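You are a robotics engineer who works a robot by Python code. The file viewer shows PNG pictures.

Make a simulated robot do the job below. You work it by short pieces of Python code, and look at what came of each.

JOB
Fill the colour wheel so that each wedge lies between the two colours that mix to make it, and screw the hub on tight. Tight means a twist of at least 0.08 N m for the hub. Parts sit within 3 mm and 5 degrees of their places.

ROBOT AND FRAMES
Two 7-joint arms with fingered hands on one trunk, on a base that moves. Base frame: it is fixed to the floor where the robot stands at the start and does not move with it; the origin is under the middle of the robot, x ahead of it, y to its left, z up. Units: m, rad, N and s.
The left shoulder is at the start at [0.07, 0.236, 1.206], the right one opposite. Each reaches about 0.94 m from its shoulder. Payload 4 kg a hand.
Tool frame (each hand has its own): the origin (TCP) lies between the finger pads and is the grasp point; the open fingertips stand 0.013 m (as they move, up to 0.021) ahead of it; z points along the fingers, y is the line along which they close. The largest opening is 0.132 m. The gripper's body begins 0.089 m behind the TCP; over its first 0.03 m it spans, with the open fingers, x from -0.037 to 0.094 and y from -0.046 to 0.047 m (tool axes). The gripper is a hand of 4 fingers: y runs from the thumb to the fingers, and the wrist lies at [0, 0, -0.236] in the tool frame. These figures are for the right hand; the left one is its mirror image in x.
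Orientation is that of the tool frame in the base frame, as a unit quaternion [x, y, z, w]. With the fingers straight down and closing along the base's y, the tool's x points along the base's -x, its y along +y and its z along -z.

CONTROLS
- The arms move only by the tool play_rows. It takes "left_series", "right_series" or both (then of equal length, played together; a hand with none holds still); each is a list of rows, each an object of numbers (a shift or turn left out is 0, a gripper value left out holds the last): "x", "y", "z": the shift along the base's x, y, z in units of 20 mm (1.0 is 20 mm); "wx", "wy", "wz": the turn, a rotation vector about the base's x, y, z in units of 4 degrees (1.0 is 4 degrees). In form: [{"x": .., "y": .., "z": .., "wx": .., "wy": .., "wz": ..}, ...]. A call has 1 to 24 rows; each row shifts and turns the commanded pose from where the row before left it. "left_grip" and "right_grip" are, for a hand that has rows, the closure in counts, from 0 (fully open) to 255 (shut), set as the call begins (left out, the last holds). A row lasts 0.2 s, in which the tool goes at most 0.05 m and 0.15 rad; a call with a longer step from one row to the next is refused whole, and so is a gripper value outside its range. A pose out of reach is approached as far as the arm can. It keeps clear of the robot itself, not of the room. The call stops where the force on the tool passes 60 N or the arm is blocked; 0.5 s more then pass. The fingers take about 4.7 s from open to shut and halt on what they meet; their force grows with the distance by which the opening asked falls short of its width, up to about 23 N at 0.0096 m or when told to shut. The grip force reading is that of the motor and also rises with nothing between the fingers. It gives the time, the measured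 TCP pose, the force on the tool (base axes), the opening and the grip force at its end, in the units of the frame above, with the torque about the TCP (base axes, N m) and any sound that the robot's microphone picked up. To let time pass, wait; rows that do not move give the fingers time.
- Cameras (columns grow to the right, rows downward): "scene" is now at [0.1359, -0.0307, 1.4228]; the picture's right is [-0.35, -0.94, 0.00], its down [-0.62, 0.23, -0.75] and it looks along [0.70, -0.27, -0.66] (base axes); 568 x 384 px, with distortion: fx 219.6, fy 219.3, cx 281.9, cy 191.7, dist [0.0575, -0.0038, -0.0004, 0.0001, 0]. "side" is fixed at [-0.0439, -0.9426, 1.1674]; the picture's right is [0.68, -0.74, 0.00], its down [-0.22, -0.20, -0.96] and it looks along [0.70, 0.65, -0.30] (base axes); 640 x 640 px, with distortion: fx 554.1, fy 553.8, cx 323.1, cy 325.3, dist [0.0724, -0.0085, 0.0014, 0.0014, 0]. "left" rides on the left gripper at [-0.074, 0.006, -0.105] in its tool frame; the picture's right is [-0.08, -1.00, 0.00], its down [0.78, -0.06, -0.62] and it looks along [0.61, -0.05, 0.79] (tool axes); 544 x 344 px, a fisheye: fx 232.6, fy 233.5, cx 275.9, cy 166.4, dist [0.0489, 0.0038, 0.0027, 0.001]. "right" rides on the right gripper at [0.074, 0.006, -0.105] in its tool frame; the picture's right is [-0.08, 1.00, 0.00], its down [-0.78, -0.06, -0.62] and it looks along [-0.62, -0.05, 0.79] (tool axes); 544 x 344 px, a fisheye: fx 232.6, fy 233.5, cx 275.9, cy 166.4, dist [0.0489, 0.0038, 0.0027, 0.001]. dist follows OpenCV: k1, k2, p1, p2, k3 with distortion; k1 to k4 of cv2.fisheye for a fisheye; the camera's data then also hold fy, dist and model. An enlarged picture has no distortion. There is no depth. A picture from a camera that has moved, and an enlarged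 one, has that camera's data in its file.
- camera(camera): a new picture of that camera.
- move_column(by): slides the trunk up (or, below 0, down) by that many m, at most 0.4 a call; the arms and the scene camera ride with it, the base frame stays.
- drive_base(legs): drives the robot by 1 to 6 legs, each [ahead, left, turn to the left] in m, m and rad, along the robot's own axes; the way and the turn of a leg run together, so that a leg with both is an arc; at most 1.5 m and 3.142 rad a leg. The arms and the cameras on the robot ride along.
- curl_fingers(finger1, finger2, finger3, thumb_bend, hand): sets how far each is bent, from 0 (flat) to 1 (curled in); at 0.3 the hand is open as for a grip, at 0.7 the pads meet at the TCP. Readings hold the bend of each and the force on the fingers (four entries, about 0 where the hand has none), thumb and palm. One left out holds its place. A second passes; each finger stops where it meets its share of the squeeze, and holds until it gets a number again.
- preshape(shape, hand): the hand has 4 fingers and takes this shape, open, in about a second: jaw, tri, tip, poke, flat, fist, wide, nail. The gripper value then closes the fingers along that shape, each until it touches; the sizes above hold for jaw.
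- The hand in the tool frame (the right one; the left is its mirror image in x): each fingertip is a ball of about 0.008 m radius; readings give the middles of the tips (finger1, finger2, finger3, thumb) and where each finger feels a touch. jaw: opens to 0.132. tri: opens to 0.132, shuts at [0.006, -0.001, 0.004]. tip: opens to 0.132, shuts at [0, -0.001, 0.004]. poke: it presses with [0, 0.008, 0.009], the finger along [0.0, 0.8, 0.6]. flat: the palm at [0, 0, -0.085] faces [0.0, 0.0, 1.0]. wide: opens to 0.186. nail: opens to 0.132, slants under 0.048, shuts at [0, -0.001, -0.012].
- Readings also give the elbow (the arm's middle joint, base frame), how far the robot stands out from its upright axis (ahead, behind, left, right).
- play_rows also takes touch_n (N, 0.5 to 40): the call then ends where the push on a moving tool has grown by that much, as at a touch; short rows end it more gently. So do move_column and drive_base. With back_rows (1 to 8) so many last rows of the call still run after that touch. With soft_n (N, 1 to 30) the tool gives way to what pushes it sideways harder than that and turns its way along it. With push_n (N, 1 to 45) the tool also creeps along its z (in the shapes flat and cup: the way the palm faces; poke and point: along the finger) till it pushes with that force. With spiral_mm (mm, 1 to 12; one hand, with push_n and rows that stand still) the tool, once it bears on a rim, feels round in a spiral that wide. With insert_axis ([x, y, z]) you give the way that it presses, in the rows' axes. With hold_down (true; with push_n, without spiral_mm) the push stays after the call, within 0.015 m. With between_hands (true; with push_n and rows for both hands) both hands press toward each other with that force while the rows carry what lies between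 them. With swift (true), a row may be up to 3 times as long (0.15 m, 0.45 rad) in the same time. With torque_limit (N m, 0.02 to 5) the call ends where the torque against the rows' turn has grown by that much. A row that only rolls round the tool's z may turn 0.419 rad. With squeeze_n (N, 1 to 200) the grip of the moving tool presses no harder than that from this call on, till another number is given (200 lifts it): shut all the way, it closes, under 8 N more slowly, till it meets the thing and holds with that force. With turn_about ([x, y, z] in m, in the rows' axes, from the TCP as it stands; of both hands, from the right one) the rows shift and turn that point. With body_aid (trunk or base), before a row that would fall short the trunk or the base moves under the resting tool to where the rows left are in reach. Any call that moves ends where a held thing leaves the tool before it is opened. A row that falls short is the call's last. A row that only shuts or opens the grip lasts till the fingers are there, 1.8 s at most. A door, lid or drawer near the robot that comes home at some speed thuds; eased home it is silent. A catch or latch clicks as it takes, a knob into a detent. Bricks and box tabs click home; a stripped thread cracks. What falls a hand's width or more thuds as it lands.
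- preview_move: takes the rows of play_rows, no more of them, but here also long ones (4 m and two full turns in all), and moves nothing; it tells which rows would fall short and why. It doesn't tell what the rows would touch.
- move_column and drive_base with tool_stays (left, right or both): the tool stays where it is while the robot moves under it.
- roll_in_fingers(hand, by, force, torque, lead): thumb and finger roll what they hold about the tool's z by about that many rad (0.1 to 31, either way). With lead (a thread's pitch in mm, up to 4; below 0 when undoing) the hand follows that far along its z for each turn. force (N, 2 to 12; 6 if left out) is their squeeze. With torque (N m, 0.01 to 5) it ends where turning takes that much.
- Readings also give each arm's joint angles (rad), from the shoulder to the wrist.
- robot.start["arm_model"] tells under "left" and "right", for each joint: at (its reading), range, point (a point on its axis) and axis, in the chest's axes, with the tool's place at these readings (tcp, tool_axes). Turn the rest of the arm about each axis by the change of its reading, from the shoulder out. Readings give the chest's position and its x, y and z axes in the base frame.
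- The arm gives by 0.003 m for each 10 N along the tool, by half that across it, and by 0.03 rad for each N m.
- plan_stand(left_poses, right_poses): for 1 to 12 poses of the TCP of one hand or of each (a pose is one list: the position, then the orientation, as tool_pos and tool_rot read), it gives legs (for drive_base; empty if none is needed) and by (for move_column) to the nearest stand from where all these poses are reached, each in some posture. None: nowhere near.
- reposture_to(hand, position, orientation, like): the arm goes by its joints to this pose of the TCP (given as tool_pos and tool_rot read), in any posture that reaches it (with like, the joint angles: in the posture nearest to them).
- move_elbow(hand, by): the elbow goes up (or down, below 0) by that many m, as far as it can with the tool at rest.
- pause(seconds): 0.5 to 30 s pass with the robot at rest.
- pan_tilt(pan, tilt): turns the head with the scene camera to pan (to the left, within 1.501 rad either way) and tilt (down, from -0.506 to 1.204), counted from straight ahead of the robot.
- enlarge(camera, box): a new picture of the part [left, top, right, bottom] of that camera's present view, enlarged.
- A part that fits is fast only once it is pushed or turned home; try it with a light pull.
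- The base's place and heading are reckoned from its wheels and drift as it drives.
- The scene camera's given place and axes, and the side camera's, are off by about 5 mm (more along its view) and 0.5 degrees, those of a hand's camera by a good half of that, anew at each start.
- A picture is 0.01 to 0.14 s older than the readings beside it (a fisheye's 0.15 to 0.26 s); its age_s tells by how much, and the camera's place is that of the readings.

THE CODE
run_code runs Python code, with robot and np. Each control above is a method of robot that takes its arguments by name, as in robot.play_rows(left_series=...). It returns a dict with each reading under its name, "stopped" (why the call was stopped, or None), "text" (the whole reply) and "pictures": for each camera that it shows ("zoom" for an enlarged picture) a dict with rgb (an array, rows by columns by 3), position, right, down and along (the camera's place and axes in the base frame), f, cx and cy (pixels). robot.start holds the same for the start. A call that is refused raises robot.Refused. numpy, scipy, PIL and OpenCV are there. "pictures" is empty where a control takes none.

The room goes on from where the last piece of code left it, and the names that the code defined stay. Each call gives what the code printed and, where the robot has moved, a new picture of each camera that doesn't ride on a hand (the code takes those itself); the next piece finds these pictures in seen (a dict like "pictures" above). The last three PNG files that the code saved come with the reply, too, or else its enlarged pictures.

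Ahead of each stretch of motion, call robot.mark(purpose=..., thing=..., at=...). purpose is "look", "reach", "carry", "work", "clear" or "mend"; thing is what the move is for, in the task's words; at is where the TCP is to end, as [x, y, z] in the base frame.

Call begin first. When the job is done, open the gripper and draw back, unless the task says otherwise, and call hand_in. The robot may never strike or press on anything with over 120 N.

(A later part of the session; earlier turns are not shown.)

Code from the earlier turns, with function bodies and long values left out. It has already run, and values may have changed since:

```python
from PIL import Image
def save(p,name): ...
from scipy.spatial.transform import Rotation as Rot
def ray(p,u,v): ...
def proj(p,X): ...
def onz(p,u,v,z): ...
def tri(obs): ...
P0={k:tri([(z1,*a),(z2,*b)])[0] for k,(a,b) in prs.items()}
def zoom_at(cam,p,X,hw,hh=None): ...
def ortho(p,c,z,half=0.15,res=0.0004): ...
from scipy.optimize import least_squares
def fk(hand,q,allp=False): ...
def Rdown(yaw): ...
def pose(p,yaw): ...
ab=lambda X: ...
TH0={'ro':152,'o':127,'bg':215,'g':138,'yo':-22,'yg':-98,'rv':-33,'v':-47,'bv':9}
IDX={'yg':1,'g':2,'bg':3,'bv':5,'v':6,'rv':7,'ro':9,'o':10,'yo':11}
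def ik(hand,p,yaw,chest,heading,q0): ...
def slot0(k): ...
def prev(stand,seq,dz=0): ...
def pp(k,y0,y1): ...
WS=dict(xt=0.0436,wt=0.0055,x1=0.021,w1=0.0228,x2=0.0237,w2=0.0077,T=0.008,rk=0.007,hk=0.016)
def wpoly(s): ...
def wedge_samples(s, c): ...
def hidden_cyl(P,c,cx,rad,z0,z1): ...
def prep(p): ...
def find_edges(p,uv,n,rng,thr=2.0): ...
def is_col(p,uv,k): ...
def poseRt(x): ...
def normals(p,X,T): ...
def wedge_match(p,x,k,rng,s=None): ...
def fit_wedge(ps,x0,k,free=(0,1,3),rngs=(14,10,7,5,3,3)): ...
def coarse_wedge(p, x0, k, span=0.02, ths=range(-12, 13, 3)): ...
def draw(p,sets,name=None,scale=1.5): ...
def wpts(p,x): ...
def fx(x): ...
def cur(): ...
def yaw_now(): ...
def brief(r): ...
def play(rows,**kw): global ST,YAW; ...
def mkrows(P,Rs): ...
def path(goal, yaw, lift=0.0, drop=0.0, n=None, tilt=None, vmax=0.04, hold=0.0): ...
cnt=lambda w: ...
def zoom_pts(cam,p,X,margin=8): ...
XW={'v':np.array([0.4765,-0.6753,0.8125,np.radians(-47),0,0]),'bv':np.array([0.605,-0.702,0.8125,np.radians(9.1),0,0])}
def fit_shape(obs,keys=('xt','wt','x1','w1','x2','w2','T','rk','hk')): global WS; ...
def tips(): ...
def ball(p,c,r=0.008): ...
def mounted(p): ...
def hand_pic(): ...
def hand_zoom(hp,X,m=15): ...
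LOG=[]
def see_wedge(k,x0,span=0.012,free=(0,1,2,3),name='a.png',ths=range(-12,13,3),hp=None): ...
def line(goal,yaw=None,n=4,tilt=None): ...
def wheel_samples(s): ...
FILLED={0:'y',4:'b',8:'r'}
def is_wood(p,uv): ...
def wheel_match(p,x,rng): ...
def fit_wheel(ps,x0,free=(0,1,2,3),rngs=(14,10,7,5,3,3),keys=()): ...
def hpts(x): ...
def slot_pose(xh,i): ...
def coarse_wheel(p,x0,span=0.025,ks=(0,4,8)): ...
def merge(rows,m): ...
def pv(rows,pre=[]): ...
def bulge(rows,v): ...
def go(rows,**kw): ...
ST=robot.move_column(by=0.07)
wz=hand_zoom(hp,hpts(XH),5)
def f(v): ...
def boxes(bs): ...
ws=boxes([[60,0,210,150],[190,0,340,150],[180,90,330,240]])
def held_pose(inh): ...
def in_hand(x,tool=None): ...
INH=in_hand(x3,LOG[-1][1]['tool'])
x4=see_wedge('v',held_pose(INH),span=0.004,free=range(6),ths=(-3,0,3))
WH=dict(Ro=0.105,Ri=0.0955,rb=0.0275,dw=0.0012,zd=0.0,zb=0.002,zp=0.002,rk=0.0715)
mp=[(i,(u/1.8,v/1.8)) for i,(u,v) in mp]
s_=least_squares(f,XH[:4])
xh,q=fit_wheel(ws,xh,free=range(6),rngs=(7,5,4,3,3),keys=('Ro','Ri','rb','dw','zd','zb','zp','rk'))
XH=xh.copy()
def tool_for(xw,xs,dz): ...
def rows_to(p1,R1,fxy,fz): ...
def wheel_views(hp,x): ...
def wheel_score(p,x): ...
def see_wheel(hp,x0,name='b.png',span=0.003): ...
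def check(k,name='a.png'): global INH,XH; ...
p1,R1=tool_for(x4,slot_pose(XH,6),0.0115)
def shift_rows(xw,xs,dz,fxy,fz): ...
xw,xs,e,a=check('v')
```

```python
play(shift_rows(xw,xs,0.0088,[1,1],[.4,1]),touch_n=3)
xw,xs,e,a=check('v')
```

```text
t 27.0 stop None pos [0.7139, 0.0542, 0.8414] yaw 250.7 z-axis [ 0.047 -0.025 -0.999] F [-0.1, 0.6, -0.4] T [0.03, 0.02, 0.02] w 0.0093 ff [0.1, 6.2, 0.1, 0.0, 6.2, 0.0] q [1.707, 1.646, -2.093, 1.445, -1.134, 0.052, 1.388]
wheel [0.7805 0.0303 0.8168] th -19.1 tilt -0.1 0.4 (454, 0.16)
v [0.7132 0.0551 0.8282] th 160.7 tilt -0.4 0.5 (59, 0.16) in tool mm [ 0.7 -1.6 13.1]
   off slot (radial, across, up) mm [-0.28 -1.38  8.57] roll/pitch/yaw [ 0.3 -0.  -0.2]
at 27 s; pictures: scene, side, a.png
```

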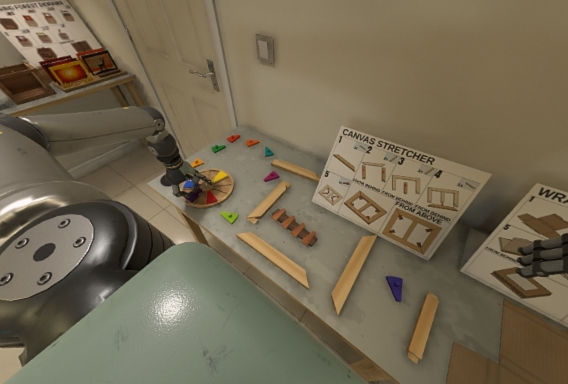

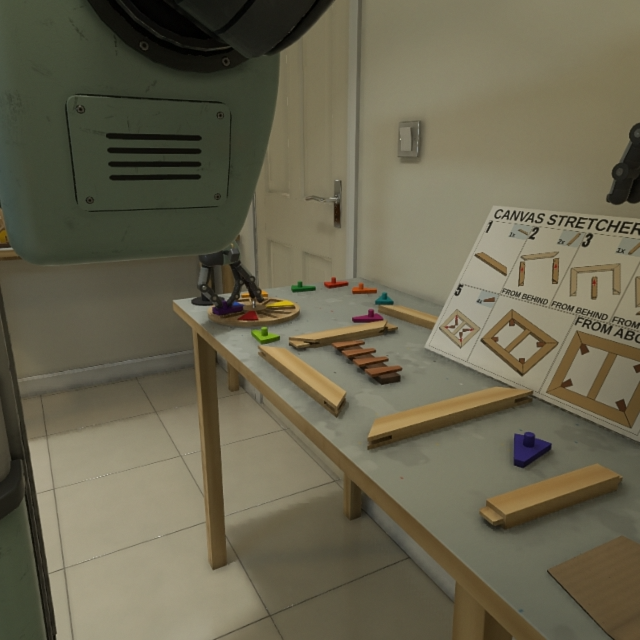

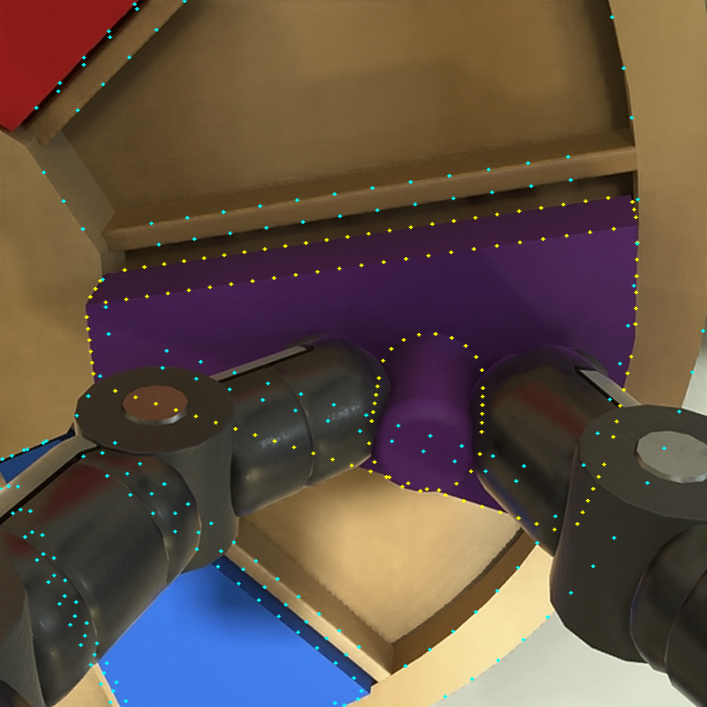

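```python
HIST=[]
rows=shift_rows(xw,xs,-0.0005,[.87,.87,.87,.87,.87],[.05,.15,.4,.7,1])
play(rows,touch_n=4); print(ST['text'][:200])
xw,xs,e,a=check('v')
```

```text
t 28.5 stop None pos [0.7119, 0.0526, 0.8335] yaw 250.7 z-axis [ 0.048 -0.022 -0.999] F [0.0, 0.4, 1.7] T [-0.01, -0.01, 0.02] w 0.0093 ff [0.0, 6.7, 0.1, 0.0, 7.0, 0.1] q [1.689, 1.639, -2.107, 1.443, -1.1, 0.059, 1.396]
clock: 28.5
left_tool_pos: [0.7119, 0.0526, 0.8335]
left_tool_rot: [0.815, 0.578, 0.013, 0.023]
left_wrist_force: [0.0, 0.4, 1.7]
left_ft_torque: [-0.01, -0.01, 0.02]
left_grip_width: 0.0093
left_fing
wheel [0.7801 0.0296 0.8179] th -19.1 tilt 0.1 0.4 (462, 0.18)
v [0.7113 0.0535 0.8204] th 161.0 tilt -0.2 0.7 (54, 0.09) in tool mm [ 0.7 -1.5 13. ]
   off slot (radial, across, up) mm [ 0.74 -0.04 -0.3 ] roll/pitch/yaw [ 0.4 -0.2  0.1]
at 28 s; pictures: scene, side, a.png
```

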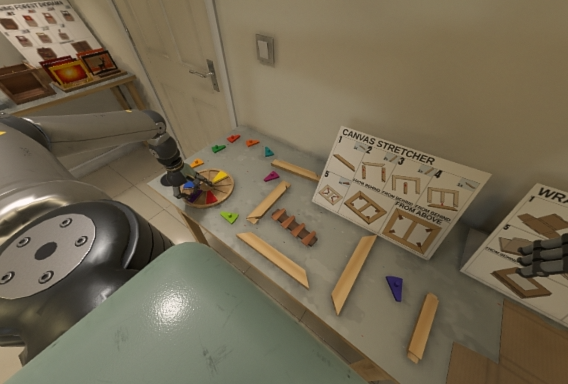

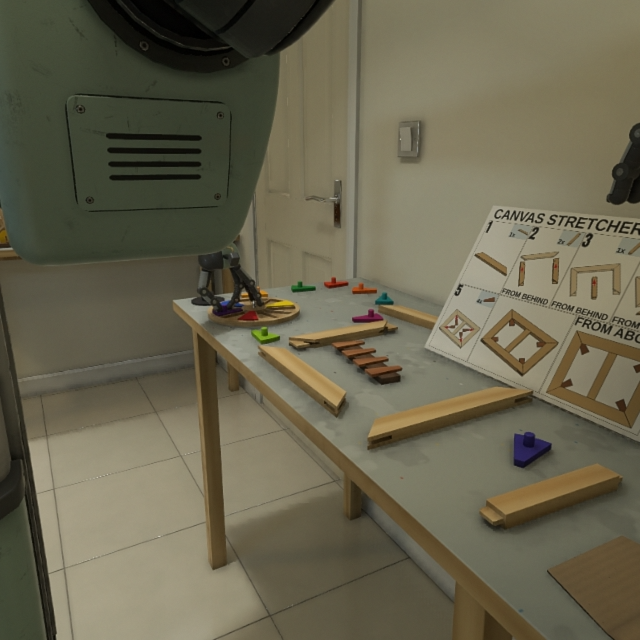

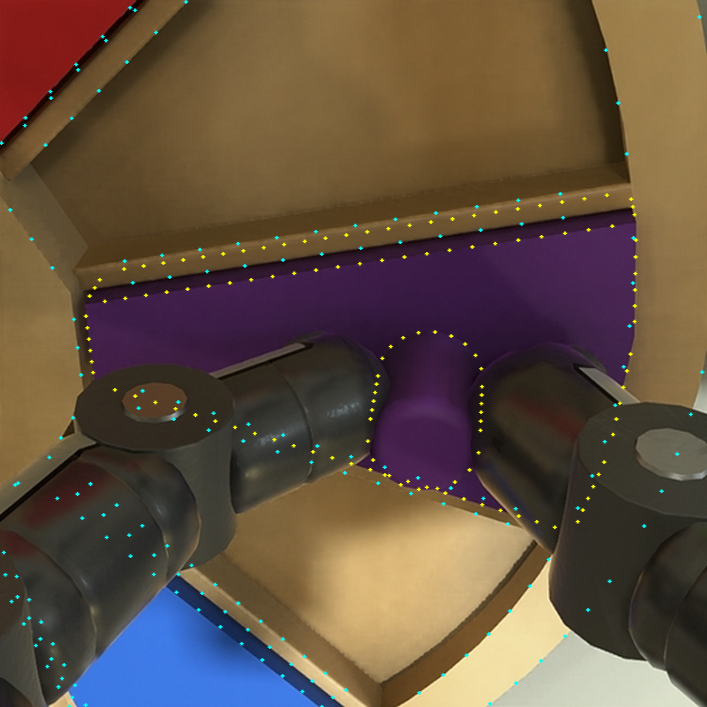

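```python
FILLED[6]='v'
sc=robot.camera(camera='scene')['pictures']['scene']
def scene_wedge(k,x0,span=0.02):
    p=zoom_pts('scene',sc,wpts(sc,x0),16); x=coarse_wedge(p,x0,k,span=span); x,q=fit_wedge([p],x,k); print('scene',k,fx(x),q); return x
XW['bv']=np.array([0.6047,-0.6998,0.810,np.radians(9.1),0,0])
for k in ['bv','yg','rv','bg','o','ro','g']:
    x=scene_wedge(k,XW.get(k,np.array([P0[k][0]+.008,P0[k][1]+.005,0.810,np.radians(TH0[k]),0,0])))
    if k!='bv': XW[k]=x
wz=zoom_pts('scene',sc,hpts(XH),12); x=coarse_wheel(wz,XH,ks=(8,)); x,q=fit_wheel([wz],x,free=(0,1,3)); print('wheel by scene',fx(x),q,'offset',(XH-x)[:2])
def foot(p,yaw):
    out=[]
    for sx in (-1,1):
        for y in (0.078,0.09,0.103):
            c=np.array(p[:3])+Rdown(yaw).apply([sx*.023,y,0]); t=np.linspace(0,6.28,20); out.append(c+0.009*np.stack([np.cos(t),np.sin(t),0*t],1))
    return np.vstack(out)
z=zoom_at('scene',sc,XW['bv'][:3],70,70); draw(z,[(foot(XW['bv'][:3]+[0,-0.005,0.009],99),(0,255,255)),(wpts(z,XW['bv']+[0,-0.005,0,0,0,0]),(255,255,0))],'a.png')
```

```text
scene bv [0.6098 -0.7043 0.8100] th 8.8 tilt 0.0 0.0 (131, 0.48)
scene yg [0.6810 -0.1336 0.8100] th -99.1 tilt 0.0 0.0 (146, 0.46)
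scene rv [0.9302 -0.2116 0.8100] th -33.2 tilt 0.0 0.0 (130, 0.48)
scene bg [1.0776 -0.1407 0.8100] th 215.9 tilt 0.0 0.0 (116, 0.51)
scene o [1.1210 -0.0318 0.8100] th 126.5 tilt 0.0 0.0 (126, 0.44)
scene ro [1.1261 0.0706 0.8100] th 151.2 tilt 0.0 0.0 (142, 0.28)
scene g [1.0277 0.1068 0.8100] th 138.2 tilt 0.0 0.0 (129, 0.47)
wheel by scene [0.7845 0.0179 0.8179] th -19.0 tilt 0.1 0.4 (366, 0.76) offset [-0.0044  0.0117]
at 28 s; pictures: a.png
```

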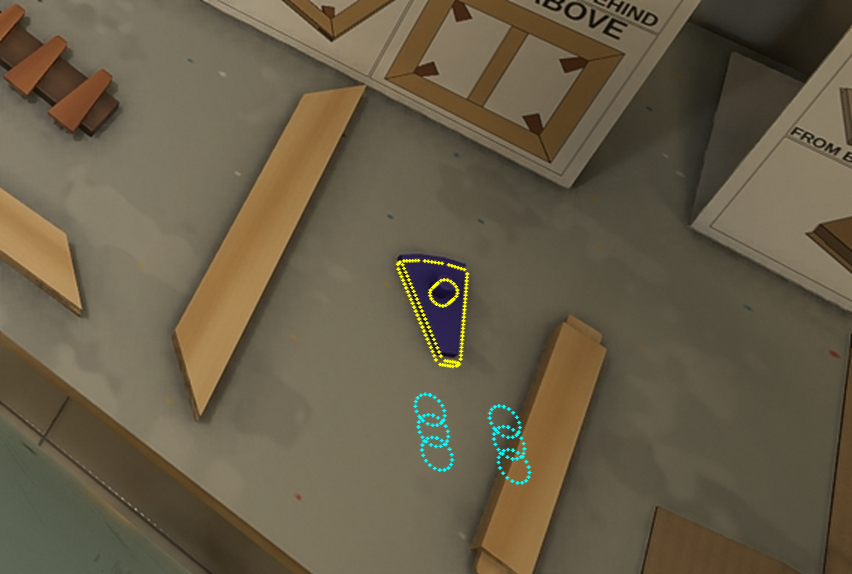

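```python
NAME={'v':'violet','bv':'blue-violet','rv':'red-violet','yg':'yellow-green','g':'green','bg':'blue-green','o':'orange','ro':'red-orange','yo':'yellow-orange'}
fl=lambda v:[round(float(a),4) for a in v]
def release(k):
    robot.mark(purpose='clear',thing=NAME[k]+' wedge',at=fl(cur()[0]+[0,0,0.03]))
    play([{},{},{},dict(z=.3),dict(z=.6),dict(z=.6)],left_grip=cnt(0.028)); FILLED[IDX[k]]=k
    global XH
    hp=hand_pic(); XH=see_wheel(hp,XH); xs=slot_pose(XH,IDX[k])
    x=see_wedge(k,xs,span=0.003,free=range(6),ths=(0,),hp=hp,name='b.png'); Rs,ts=poseRt(xs)
    e=Rs.T@(x[:3]-ts)*1000; a=np.degrees(Rot.from_matrix(Rs.T@poseRt(x)[0]).as_rotvec()); print('   left at',e.round(2),a.round(1))
    assert np.abs(e).max()<1.6 and np.abs(a).max()<3
def reach(k,yaw,lift=0.02,zh=0.853):
    x=XW[k]; robot.mark(purpose='reach',thing=NAME[k]+' wedge',at=fl(x[:3]+[0,0,0.015]))
    go(path([x[0],x[1],zh],yaw,lift=lift,drop=0.03,vmax=0.049))
    hp=hand_pic(); save(hp,'l.png'); XW[k]=see_wedge(k,x,span=0.015,hp=hp)
release('v'); reach('bv',95); print(ST['left_fingertips'])
```

```text
t 31.2 stop None pos [0.7113, 0.0521, 0.8611] yaw 250.6 z-axis [ 0.049 -0.021 -0.999] F [-0.1, -0.3, -0.2] T [0.01, -0.01, 0.0] w 0.0269 ff [0.0, 0.0, 0.0, 0.0, 0.1, 0.0] q [1.719, 1.676, -2.023, 1.471, -1.211, 0.03, 1.379]
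wheel [0.7799 0.0290 0.8166] th -19.2 tilt 0.2 0.4 (504, 0.17)
v [0.7113 0.0531 0.8188] th 161.0 tilt -0.0 0.4 (86, 0.12) in tool mm [ 1.1 -2.7 42.2]
   left at [ 0.71 -0.31 -0.68] [0.2 0.1 0.2]
t 35.0 stop None pos [0.655, -0.349, 0.882] yaw 169.2 z-axis [ 0.021 -0.01  -1.   ] F [0.0, -0.2, 0.1] T [-0.03, 0.03, 0.0] w 0.0269 ff [0.1, 0.0, 0.1, 0.1, 0.0, 0.0] q [1.721, 0.977, -2.03, 2.147, -1.23, -0.133, 1.286]
t 38.4 stop None pos [0.606, -0.6998, 0.8538] yaw 95.4 z-axis [ 0.003  0.003 -1.   ] F [0.3, -0.4, 0.3] T [-0.01, 0.0, -0.03] w 0.0269 ff [0.0, 0.0, 0.0, 0.1, 0.0, 0.0] q [1.649, -0.096, -2.026, 1.401, -1.127, 0.148, 0.377]
bv [0.6039 -0.6977 0.8110] th 9.1 tilt 0.0 0.0 (114, 0.29) in tool mm [-2.1  2.1 42.8]
[[-0.0235, 0.1033, -0.012], [0.0001, 0.0221, 0.005], [0.0228, 0.1022, -0.0115], [0.0001, -0.024, 0.004]]
at 38 s; pictures: scene, side, b.png, l.png, a.png
```

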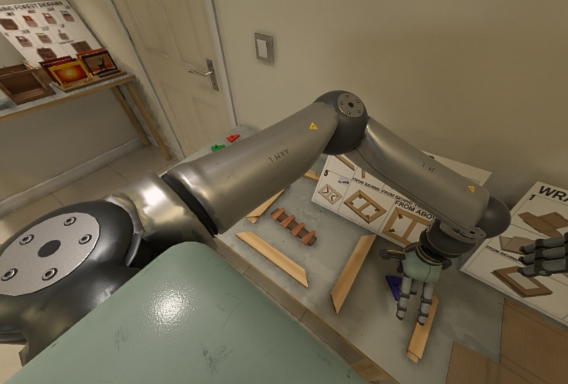

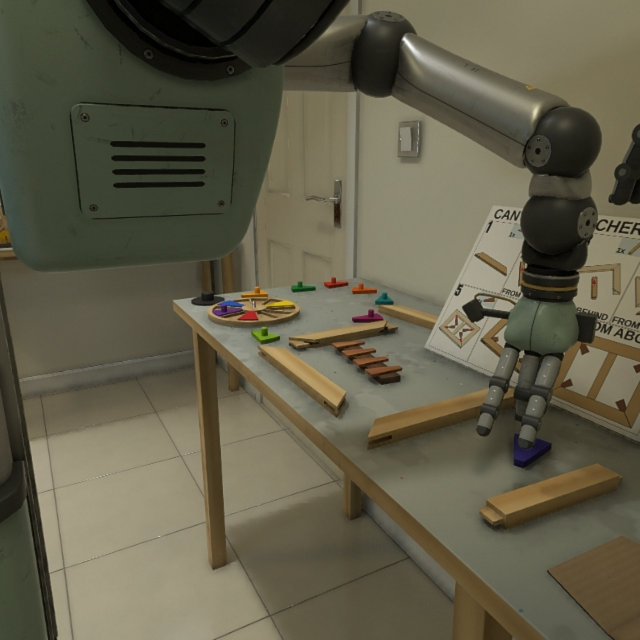

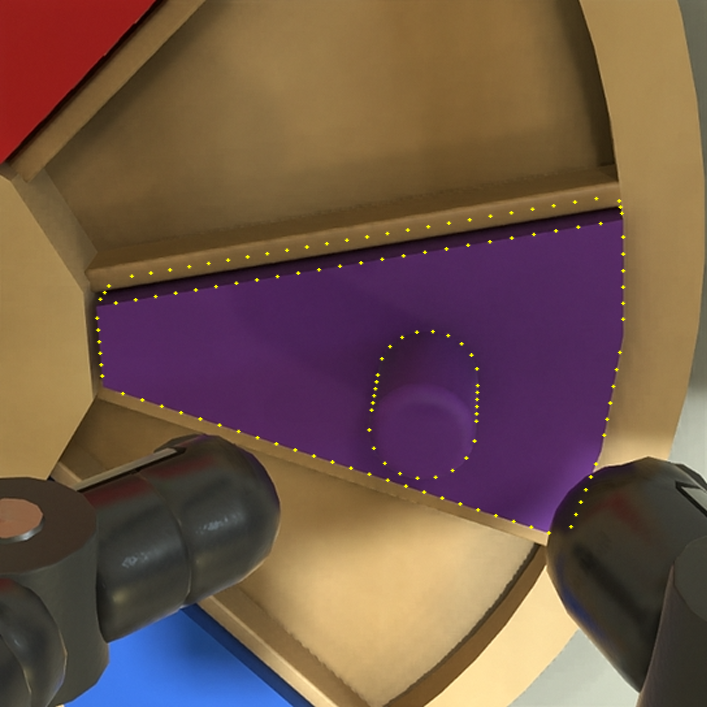

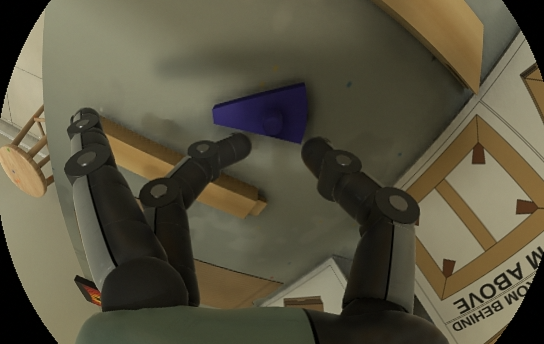

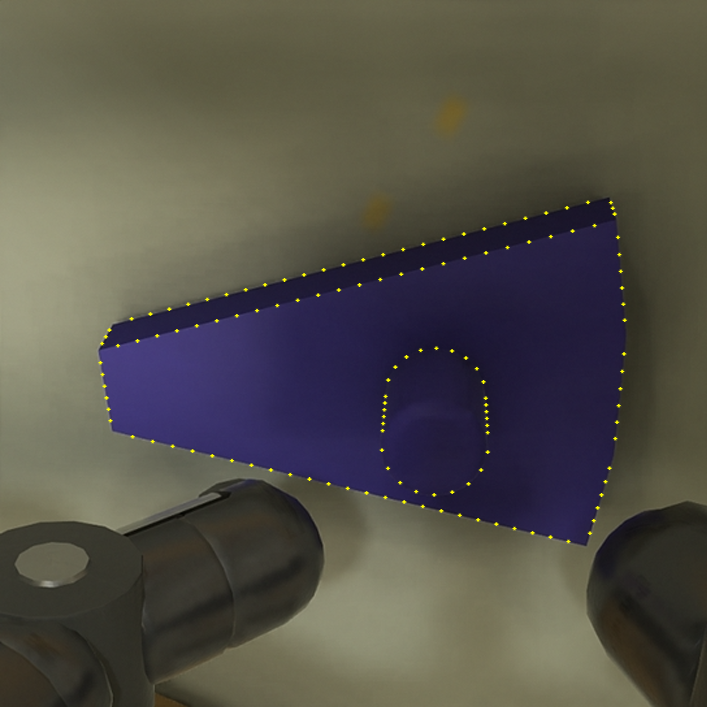

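```python
for k in ['yg','rv','bg','o','ro','g']: XW[k][:2]+=[-0.008,0.007]
XW['yo']=np.array([0.892,0.150,0.810,np.radians(-22),0,0]); HUB=np.array([0.772,0.202,0.806])
XHM=np.array([0.7800,0.0299,0.8170,np.radians(-19.15),0,0])
def clearance(rows,held=None,skip=None):
    p,R=cur(); obs=[(XHM[:2],0.004,0.840,'stud')]
    if HUB is not None: obs+=[(HUB[:2],0.017,0.832,'hub')]
    for k in IDX:
        if k not in (held,skip):
            x=slot_pose(XHM,IDX[k]) if IDX[k] in FILLED else XW[k]; obs.append((x[:2],0.007,x[2]+0.0165,k))
    B=[[0,.02,.005],[0,-.022,.005]]+[[sx*.023,y,z] for sx in(-1,1) for y,z in ([(.078,.004),(.07,-.01),(.094,-.005)] if held else [(.103,-.012)])]
    rad=[.009]*len(B)
    if held:
        V=wpoly(WS); O=np.vstack([np.linspace(V[i],V[(i+1)%6],8) for i in range(6)])-[0,0,.009]; B=np.vstack([B,INH[0]+INH[1].apply(O)]); rad+=[0]*len(O)
    B=np.array(B);rad=np.array(rad);best=(1,)
    for i,q in enumerate(rows):
        for _ in range(4):
            p=p+np.array([q.get(a,0) for a in 'xyz'])*0.005; R=Rot.from_rotvec(np.radians([q.get(a,0) for a in('wx','wy','wz')]))*R; X=p+R.apply(B)
            for c,r_,zt,nm in obs:
                d=(np.hypot(np.maximum(np.linalg.norm(X[:,:2]-c,axis=1)-r_,0),np.maximum(X[:,2]-zt,0))-rad).min()
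                if d<best[0]: best=(round(float(d),4),nm,i,len(rows))
    return best
def grasp(k):
    global INH
    x=XW[k]; tp,tr=cur()
    play(rows_to(x[:3]-tr.apply([0.0005,-0.0014,0.0148]),tr,[.5,.9,1,1],[.2,.55,.85,1]))
    x=see_wedge(k,x,span=0.004,ths=(0,),name=None); d=in_hand(x)[0]
    if abs(d[0]-.0005)>0.002 or abs(d[1]+.0014)>0.003 or d[2]>0.0166:
        tp,tr=cur(); assert np.linalg.norm(d-[0,0,.015])<0.006
        play(rows_to(x[:3]-tr.apply([0.0005,-0.0014,0.015]),tr,[1],[1])+[{}],left_grip=255,squeeze_n=8)
    if ST['left_finger_force']<4: play([{}],left_grip=255,squeeze_n=8)
    x=see_wedge(k,x,span=0.004,ths=(-3,0,3),free=range(6),name='c.png'); INH=in_hand(x)
    assert 0.007<ST['left_grip_width']<0.015 and ST['left_finger_force']>4
def carry(k,turn,lift=0.075,drop=0.055):
    xs=slot_pose(XHM,IDX[k]); xw=held_pose(INH); y0=yaw_now()
    yaw=y0+turn+(np.degrees(xs[3]-xw[3])-turn+180)%360-180
    tilt=Rdown(yaw).apply([-np.radians(3.0),0,0]); R1=Rot.from_rotvec(tilt)*Rdown(yaw)
    assert R1.apply([0,1,0])[2]>0
    end=xs[:3]-R1.apply(INH[0])
    rows=path(end+[0,0,0.014],yaw,lift=lift,drop=drop,hold=0.02,tilt=tilt,vmax=0.049); c=clearance(rows,k); print('clearance',c); assert c[0]>0.003
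    robot.mark(purpose='carry',thing=NAME[k]+' wedge',at=fl(end)); go(rows)
    return check(k)
grasp('bv')
xw,xs,e,a=carry('bv',122); print(ST['left_fingertips'])
```

```text
t 39.6 stop None pos [0.6029, -0.6977, 0.8266] yaw 95.3 z-axis [ 0.003  0.003 -1.   ] F [0.2, -0.2, -0.3] T [0.02, 0.01, 0.01] w 0.0269 ff [0.1, 0.0, 0.1, 0.0, 0.0, 0.1] q [1.597, -0.103, -2.056, 1.379, -1.1, 0.113, 0.367]
bv [0.6044 -0.7010 0.8105] th 9.0 tilt 0.0 0.0 (92, 0.4) in tool mm [ 3.4 -1.2 16.1]
t 40.5 stop None pos [0.6019, -0.6998, 0.8259] yaw 95.4 z-axis [ 0.001  0.001 -1.   ] F [-0.4, -0.1, -0.4] T [0.01, -0.02, 0.0] w 0.0079 ff [0.0, 1.2, 0.0, 0.0, 1.1, 0.0] q [1.595, -0.112, -2.056, 1.367, -1.1, 0.115, 0.365]
t 41.2 stop None pos [0.6019, -0.6999, 0.826] yaw 95.4 z-axis [ 0.001  0.001 -1.   ] F [-1.7, 0.3, 0.0] T [0.01, 0.03, -0.01] w 0.0075 ff [0.0, 7.4, 0.1, 0.1, 7.4, 0.0] q [1.595, -0.11, -2.056, 1.367, -1.1, 0.115, 0.365]
bv [0.6035 -0.7000 0.8127] th 9.3 tilt -0.7 -1.5 (79, 0.13) in tool mm [ 0.3 -1.6 13.3]
clearance (0.0077, 'stud', 26, 27)
t 45.2 stop None pos [0.6693, -0.2904, 0.8944] yaw 150.9 z-axis [ 0.014 -0.018 -1.   ] F [0.8, 0.8, 0.0] T [-0.01, 0.0, 0.02] w 0.0069 ff [0.0, 7.5, 0.0, 0.0, 7.6, 0.0] q [1.848, 1.148, -2.131, 2.138, -1.229, -0.077, 0.78]
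t 48.8 stop None pos [0.7337, 0.0848, 0.8459] yaw 217.0 z-axis [ 0.035 -0.041 -0.999] F [-0.2, -0.7, -0.9] T [-0.02, 0.0, -0.01] w 0.0069 ff [0.0, 7.7, 0.1, 0.0, 7.7, 0.0] q [1.676, 1.567, -2.072, 1.243, -1.157, 0.162, 0.693]
wheel [0.7799 0.0308 0.8169] th -19.1 tilt 0.2 0.2 (375, 0.18)
bv [0.7335 0.0856 0.8323] th 130.8 tilt -0.4 -1.3 (82, 0.16) in tool mm [ 0.3 -1.5 13.5]
   off slot (radial, across, up) mm [-0.1  -0.85 12.73] roll/pitch/yaw [-0.8  1.4 -0.1]
[[-0.024, 0.0892, -0.0008], [-0.0003, 0.0104, 0.0053], [0.0228, 0.0781, 0.0042], [0.0001, -0.0137, 0.0045]]
at 49 s; pictures: scene, side, c.png, a.png
```

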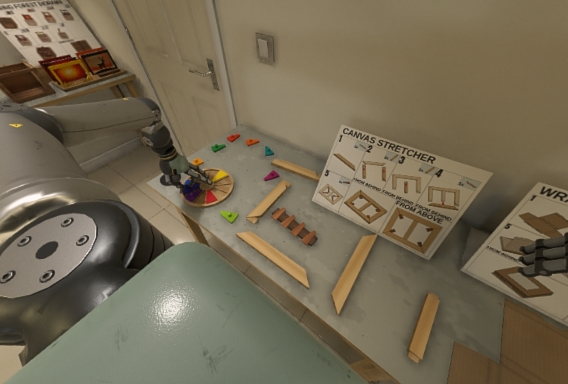

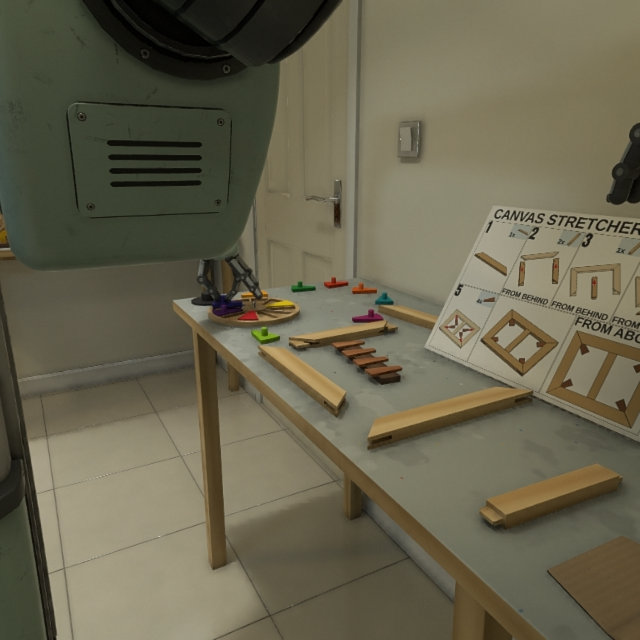

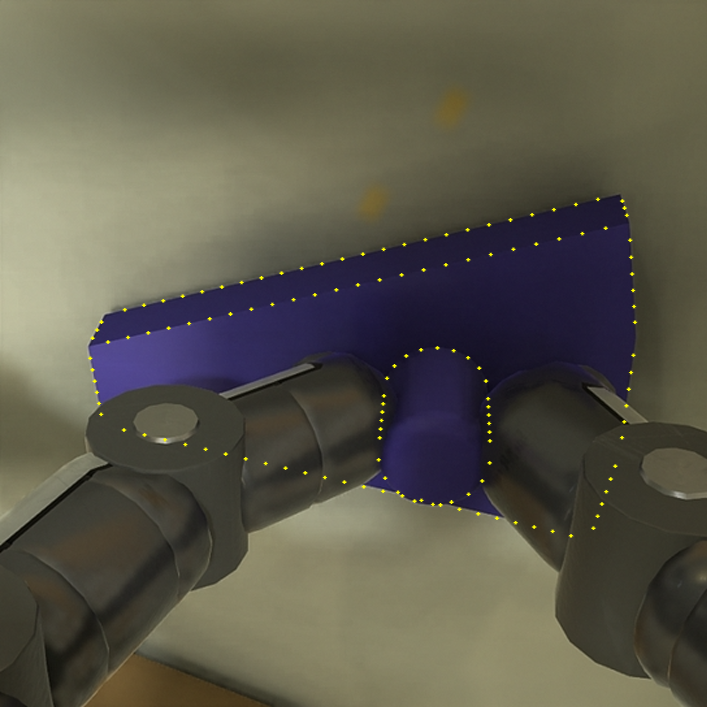

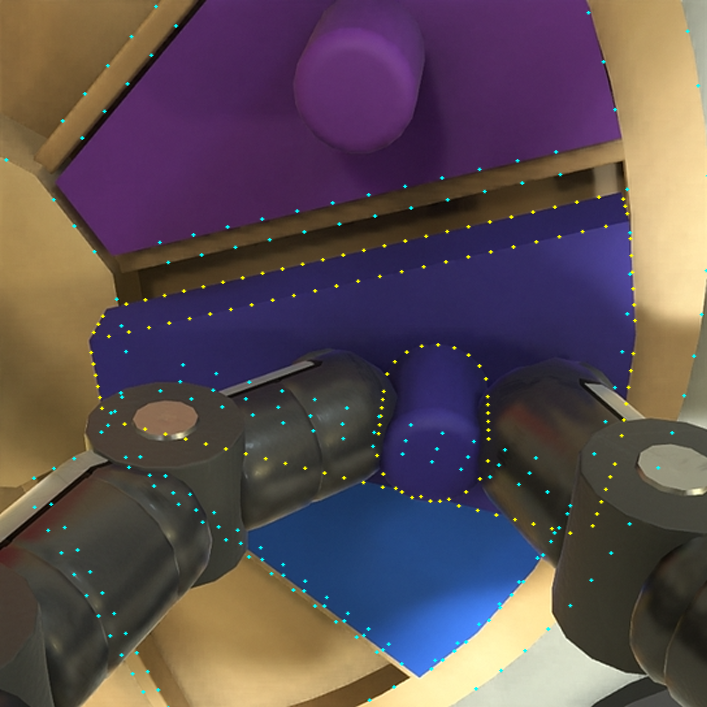

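```python
WH['rk']=0.0722
def insert(k,xw,xs,gain=0.75):
    er=XH[:3]-XHM[:3]; xs2=xs.copy(); xs2[:3]-=gain*er
    h=(xw[2]-xs[2])
    rows=shift_rows(xw,xs2,-0.001,[.7,1,1,1,1,1],[.1,.22,.38,.58,.8,1]) if h>0.0095 else shift_rows(xw,xs2,-0.001,[.7,1,1,1,1],[0,.05,.3,.65,1])
    play(rows,touch_n=4); print('   reading offset',(er*1000).round(1))
    return check(k)
xw,xs,e,a=insert('bv',xw,slot_pose(XH,5))
```

```text
t 50.5 stop stopped in row 6 (left hand): the force on the tool changed by as much as was asked; the commanded pose now lies on the row's line, as far along as the tool got pos [0.7334, 0.0832, 0.8386] yaw 217.0 z-axis [ 0.006 -0.036 -0.999] F [-1.5, 1.3, 1.0] T [-0.02, -0.01, -0.02] w 0.0079 ff [0.1, 6.9, 0.0, 0.1, 8.7, 0.1] q [1.649, 1.529, -2.082, 1.21, -1.154, 0.185, 0.7]
   reading offset [-0.1  0.9 -0.1]
wheel [0.7797 0.0302 0.8170] th -19.1 tilt 0.2 0.2 (347, 0.18)
bv [0.7329 0.0843 0.8255] th 129.9 tilt -1.9 -2.3 (82, 0.22) in tool mm [ 0.5 -1.6 13.1]
   off slot (radial, across, up) mm [-0.66 -0.07  5.81] roll/pitch/yaw [-0.6  3.3 -0.9]
at 50 s; pictures: scene, side, a.png
```

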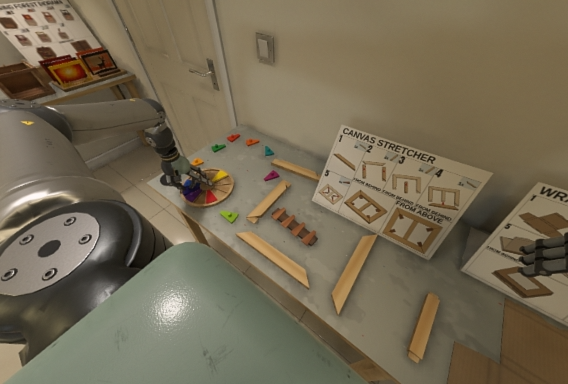

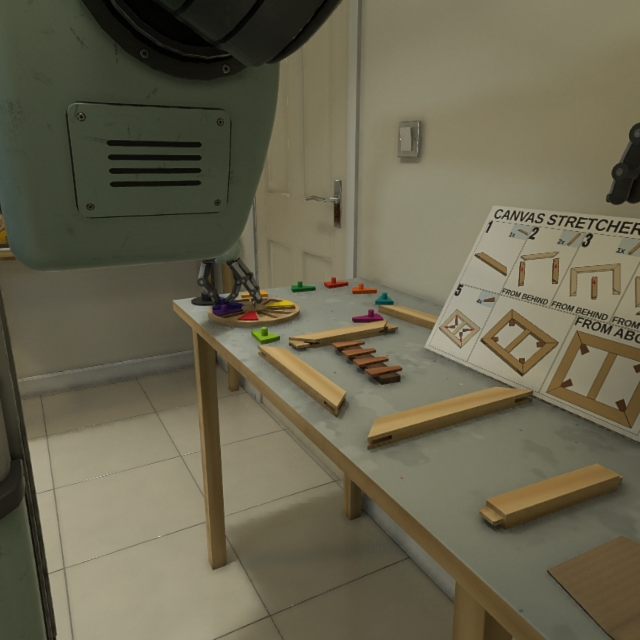

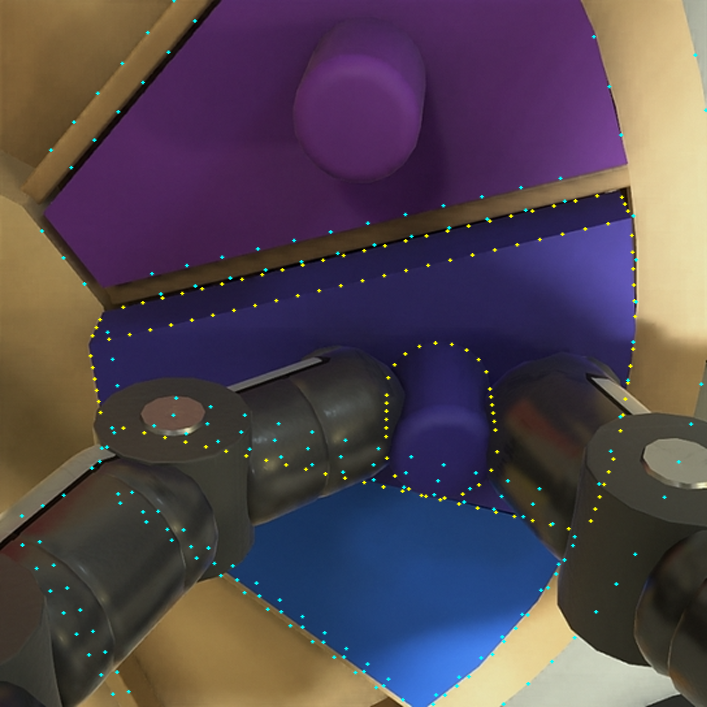

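```python
def slot_rows(xw,xs,way,rot=None,gain=0.75):
    # way: (radial, across, up) of the knob foot in mm; rot: turn about the knob foot, done over the first two rows
    tp,tr=cur(); Rs,ts=poseRt(xs); ts=ts-gain*(XH[:3]-XHM[:3]); P=[tp];Q=[tr]
    for i,w in enumerate(way):
        D=Rot.from_rotvec((np.zeros(3) if rot is None else Rs@np.radians(rot))*(0.6 if i==0 else 1))
        P.append(ts+Rs@np.array(w)/1000+D.apply(tp-xw[:3])); Q.append(D*tr)
    return mkrows(P,Q)
play(slot_rows(xw,xs,[(0.6,0,6),(1.0,0,5.5),(0.8,0,3.5),(0.4,0,1.2),(0.3,0,-0.8)],rot=[0,-1.0,0.4]),touch_n=4)
xw,xs,e,a=check('bv')
```

```text
t 52.0 stop stopped in row 5 (left hand): the force on the tool changed by as much as was asked; the commanded pose now lies on the row's line, as far along as the tool got pos [0.7335, 0.0828, 0.8376] yaw 217.4 z-axis [-0.009 -0.024 -1.   ] F [0.8, 0.6, 0.6] T [-0.04, -0.02, 0.0] w 0.0086 ff [0.0, 7.3, 0.1, 0.0, 7.3, 0.0] q [1.639, 1.517, -2.079, 1.201, -1.164, 0.183, 0.712]
wheel [0.7800 0.0298 0.8170] th -19.1 tilt 0.3 0.3 (338, 0.2)
bv [0.7325 0.0840 0.8247] th 129.7 tilt -4.5 3.6 (80, 0.18) in tool mm [ 0.2 -1.8 12.9]
   off slot (radial, across, up) mm [-0.06  0.54  4.71] roll/pitch/yaw [ 5.6  1.5 -1.1]
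at 52 s; pictures: scene, side, a.png
```

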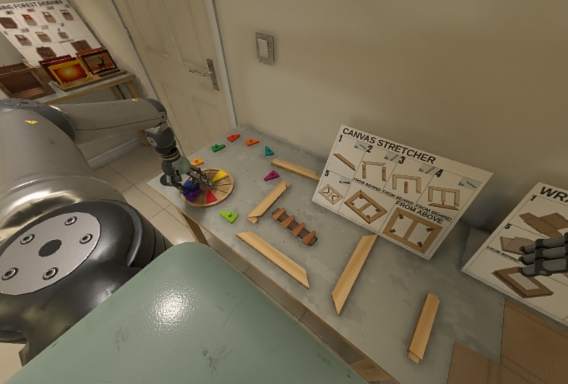

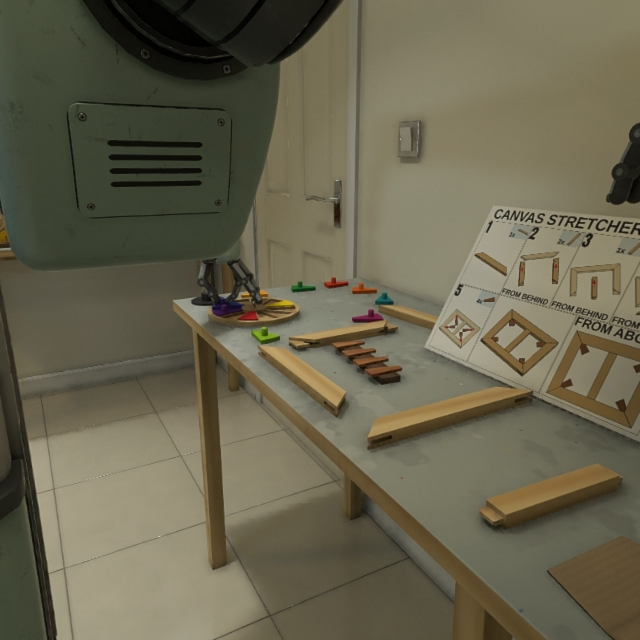

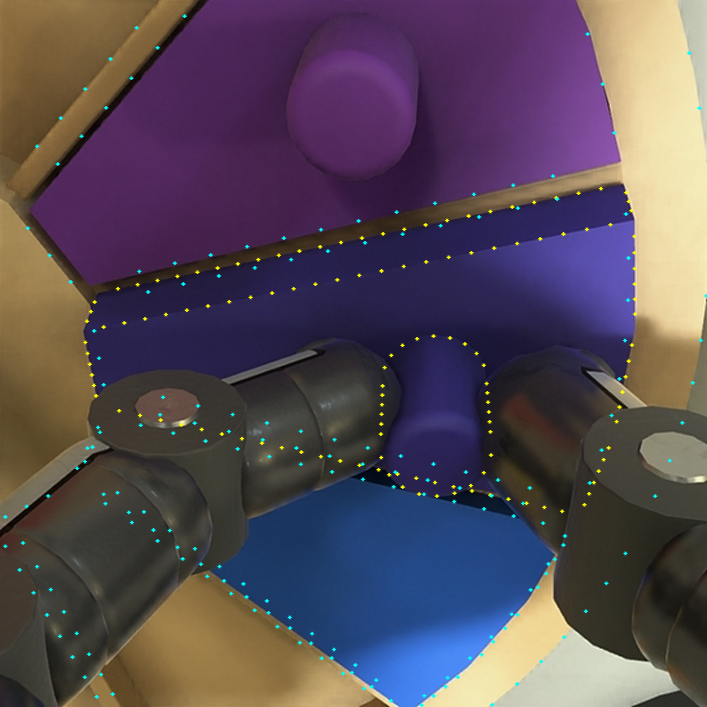

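```python
def slot_rows(xw,xs,way,gain=0.75):
    # way: (radial, across, up in mm, then roll, pitch, yaw change in degrees) of the knob foot
    tp,tr=cur(); Rs,ts=poseRt(xs); ts=ts-gain*(XH[:3]-XHM[:3]); P=[tp];Q=[tr]
    for w in way:
        D=Rot.from_rotvec(Rs@np.radians(w[3:])); P.append(ts+Rs@np.array(w[:3])/1000+D.apply(tp-xw[:3])); Q.append(D*tr)
    return mkrows(P,Q)
way=[(0.3,-0.6,5.0,0,-.4,.7),(0.3,-1.3,4.9,0,-.8,1.1),(0.3,-1.3,4.3,-.3,-.8,1.1),(0.3,-0.8,2.8,-1.8,-.9,1.1),(0.2,-0.3,1.0,-3.6,-1,1.1),(0.2,0,-0.8,-4.6,-1,1.1)]
play(slot_rows(xw,xs,way),touch_n=5)
xw,xs,e,a=check('bv')
```

```text
t 53.7 stop None pos [0.7323, 0.0834, 0.8335] yaw 218.5 z-axis [ 0.045  0.046 -0.998] F [-0.3, 0.1, 1.3] T [-0.02, -0.04, 0.01] w 0.0081 ff [0.0, 7.5, 0.1, 0.0, 7.1, 0.0] q [1.635, 1.573, -2.068, 1.325, -1.11, 0.051, 0.792]
wheel [0.7795 0.0307 0.8181] th -19.1 tilt 0.3 -0.1 (360, 0.28)
bv [0.7322 0.0854 0.8205] th 130.6 tilt 0.4 0.7 (57, 0.12) in tool mm [ 0.3 -1.5 13. ]
   off slot (radial, across, up) mm [ 0.12 -0.12 -0.22] roll/pitch/yaw [ 0.6 -0.6 -0.3]
at 54 s; pictures: scene, side, a.png
```

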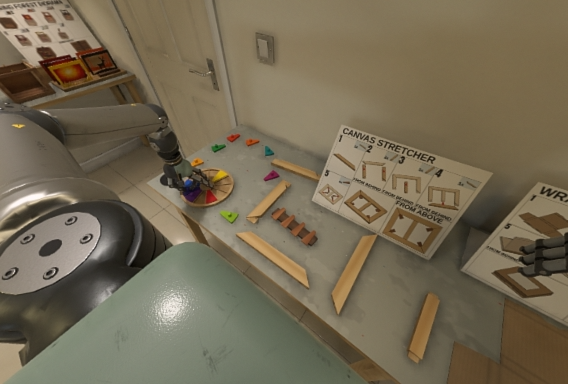

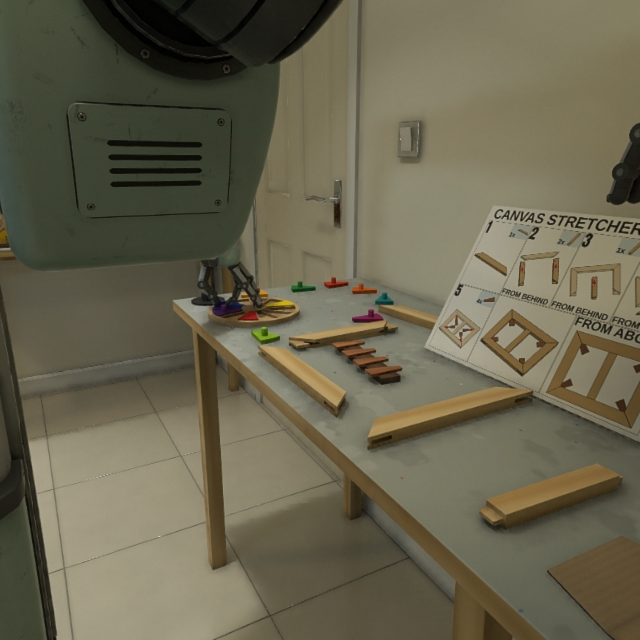

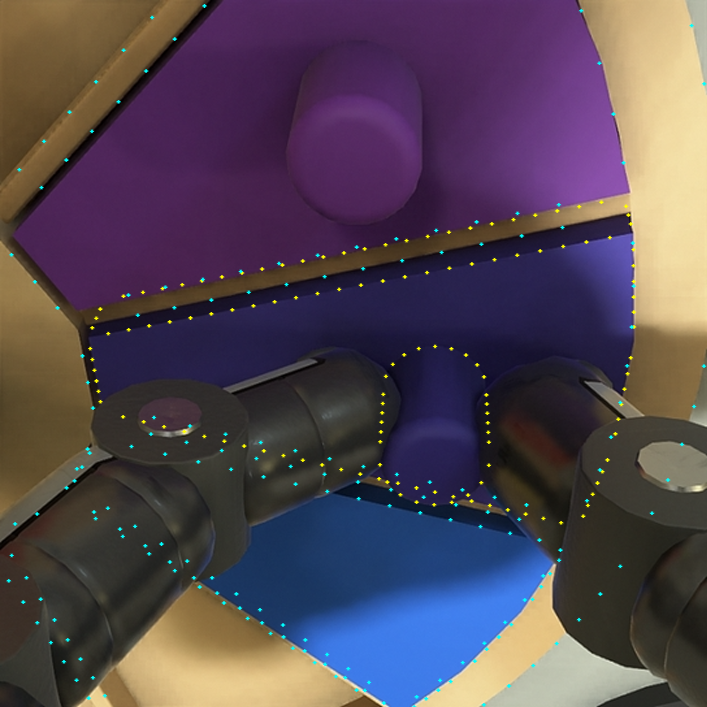

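```python
def upd_mean(n=12):
    global XHM
    A=np.array([x for k,_,x in LOG[LOG0:] if k=='wheel'][-n:]); XHM=np.r_[A[:,:4].mean(0),0,0]; print('mean wheel',fx(XHM),(A[:,:3].std(0)*1000).round(2))
LOG0=0
def reach(k,yaw,lift=0.02,zh=0.853,tl=2.5):
    x=XW[k]; tilt=Rdown(yaw).apply([-np.radians(tl),0,0])
    rows=path([x[0],x[1],zh],yaw,lift=lift,drop=0.03,vmax=0.049,tilt=tilt); c=clearance(rows,skip=k); print('clearance',c); assert c[0]>0.004
    robot.mark(purpose='reach',thing=NAME[k]+' wedge',at=fl(x[:3]+[0,0,0.015])); go(rows)
    hp=hand_pic(); save(hp,'l.png'); XW[k]=see_wedge(k,x,span=0.018,hp=hp)
release('bv'); upd_mean(); reach('rv',237,tl=3)
# how well do the camera's own place readings explain the tool reading's noise?
for k,ws,x in LOG:
    if k=='wheel':
        p=ws[0]; print(((x[:3]-XHM[:3])*1000).round(1),((p['position']-p['raw']['position'])*1000).round(1))
```

```text
t 56.4 stop None pos [0.7316, 0.0844, 0.8604] yaw 218.4 z-axis [ 0.046  0.045 -0.998] F [0.1, -0.5, -0.2] T [-0.01, 0.01, 0.0] w 0.0289 ff [0.0, 0.0, 0.1, 0.1, 0.0, 0.1] q [1.679, 1.606, -1.995, 1.344, -1.22, 0.016, 0.764]
wheel [0.7790 0.0310 0.8152] th -19.2 tilt 0.3 0.3 (431, 0.19)
bv [0.7312 0.0859 0.8175] th 130.7 tilt 0.2 0.5 (93, 0.09) in tool mm [-2.2 -1.1 42.9]
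   left at [ 0.58  0.28 -0.59] [ 0.2 -0.  -0.1]
mean wheel [0.7799 0.0303 0.8169] th -19.1 tilt 0.0 0.0 [0.43 0.76 0.85]
clearance (0.0155, 'bv', 0, 12)
t 59.9 stop None pos [0.9233, -0.2058, 0.855] yaw 237.0 z-axis [ 0.036 -0.033 -0.999] F [0.4, -0.2, -0.1] T [-0.01, 0.03, -0.04] w 0.0289 ff [0.0, 0.1, 0.0, 0.0, 0.0, 0.1] q [1.517, 0.787, -1.911, 0.841, -1.206, 0.229, 1.445]
rv [0.9242 -0.2023 0.8117] th -33.4 tilt 0.0 0.0 (114, 0.34) in tool mm [ 3.8 -3.2 43.1]
[ 0.2 -0.4  0.7] [-2.  -0.6  2. ]
[ 0.5  1.5 -1.1] [-1.5  0.8  1.1]
[ 0.6 -0.  -0.1] [-0.9  0.5  0.4]
[ 0.2 -0.7  1. ] [-2.3 -0.5  1.5]
[-0.  -1.3 -0.3] [-2.3 -1.   0.2]
[-0.   0.4  0. ] [-2.   1.  -0.1]
[-0.2 -0.1  0.1] [-0.2 -0.1  0.2]
[ 0.1 -0.5  0.2] [-1.  -1.8 -0. ]
[-0.4  0.4  1.2] [-2.4  0.2  1.2]
[-0.9  0.7 -1.7] [-2.1  0.2 -1.1]
at 60 s; pictures: scene, side, b.png, l.png, a.png
```

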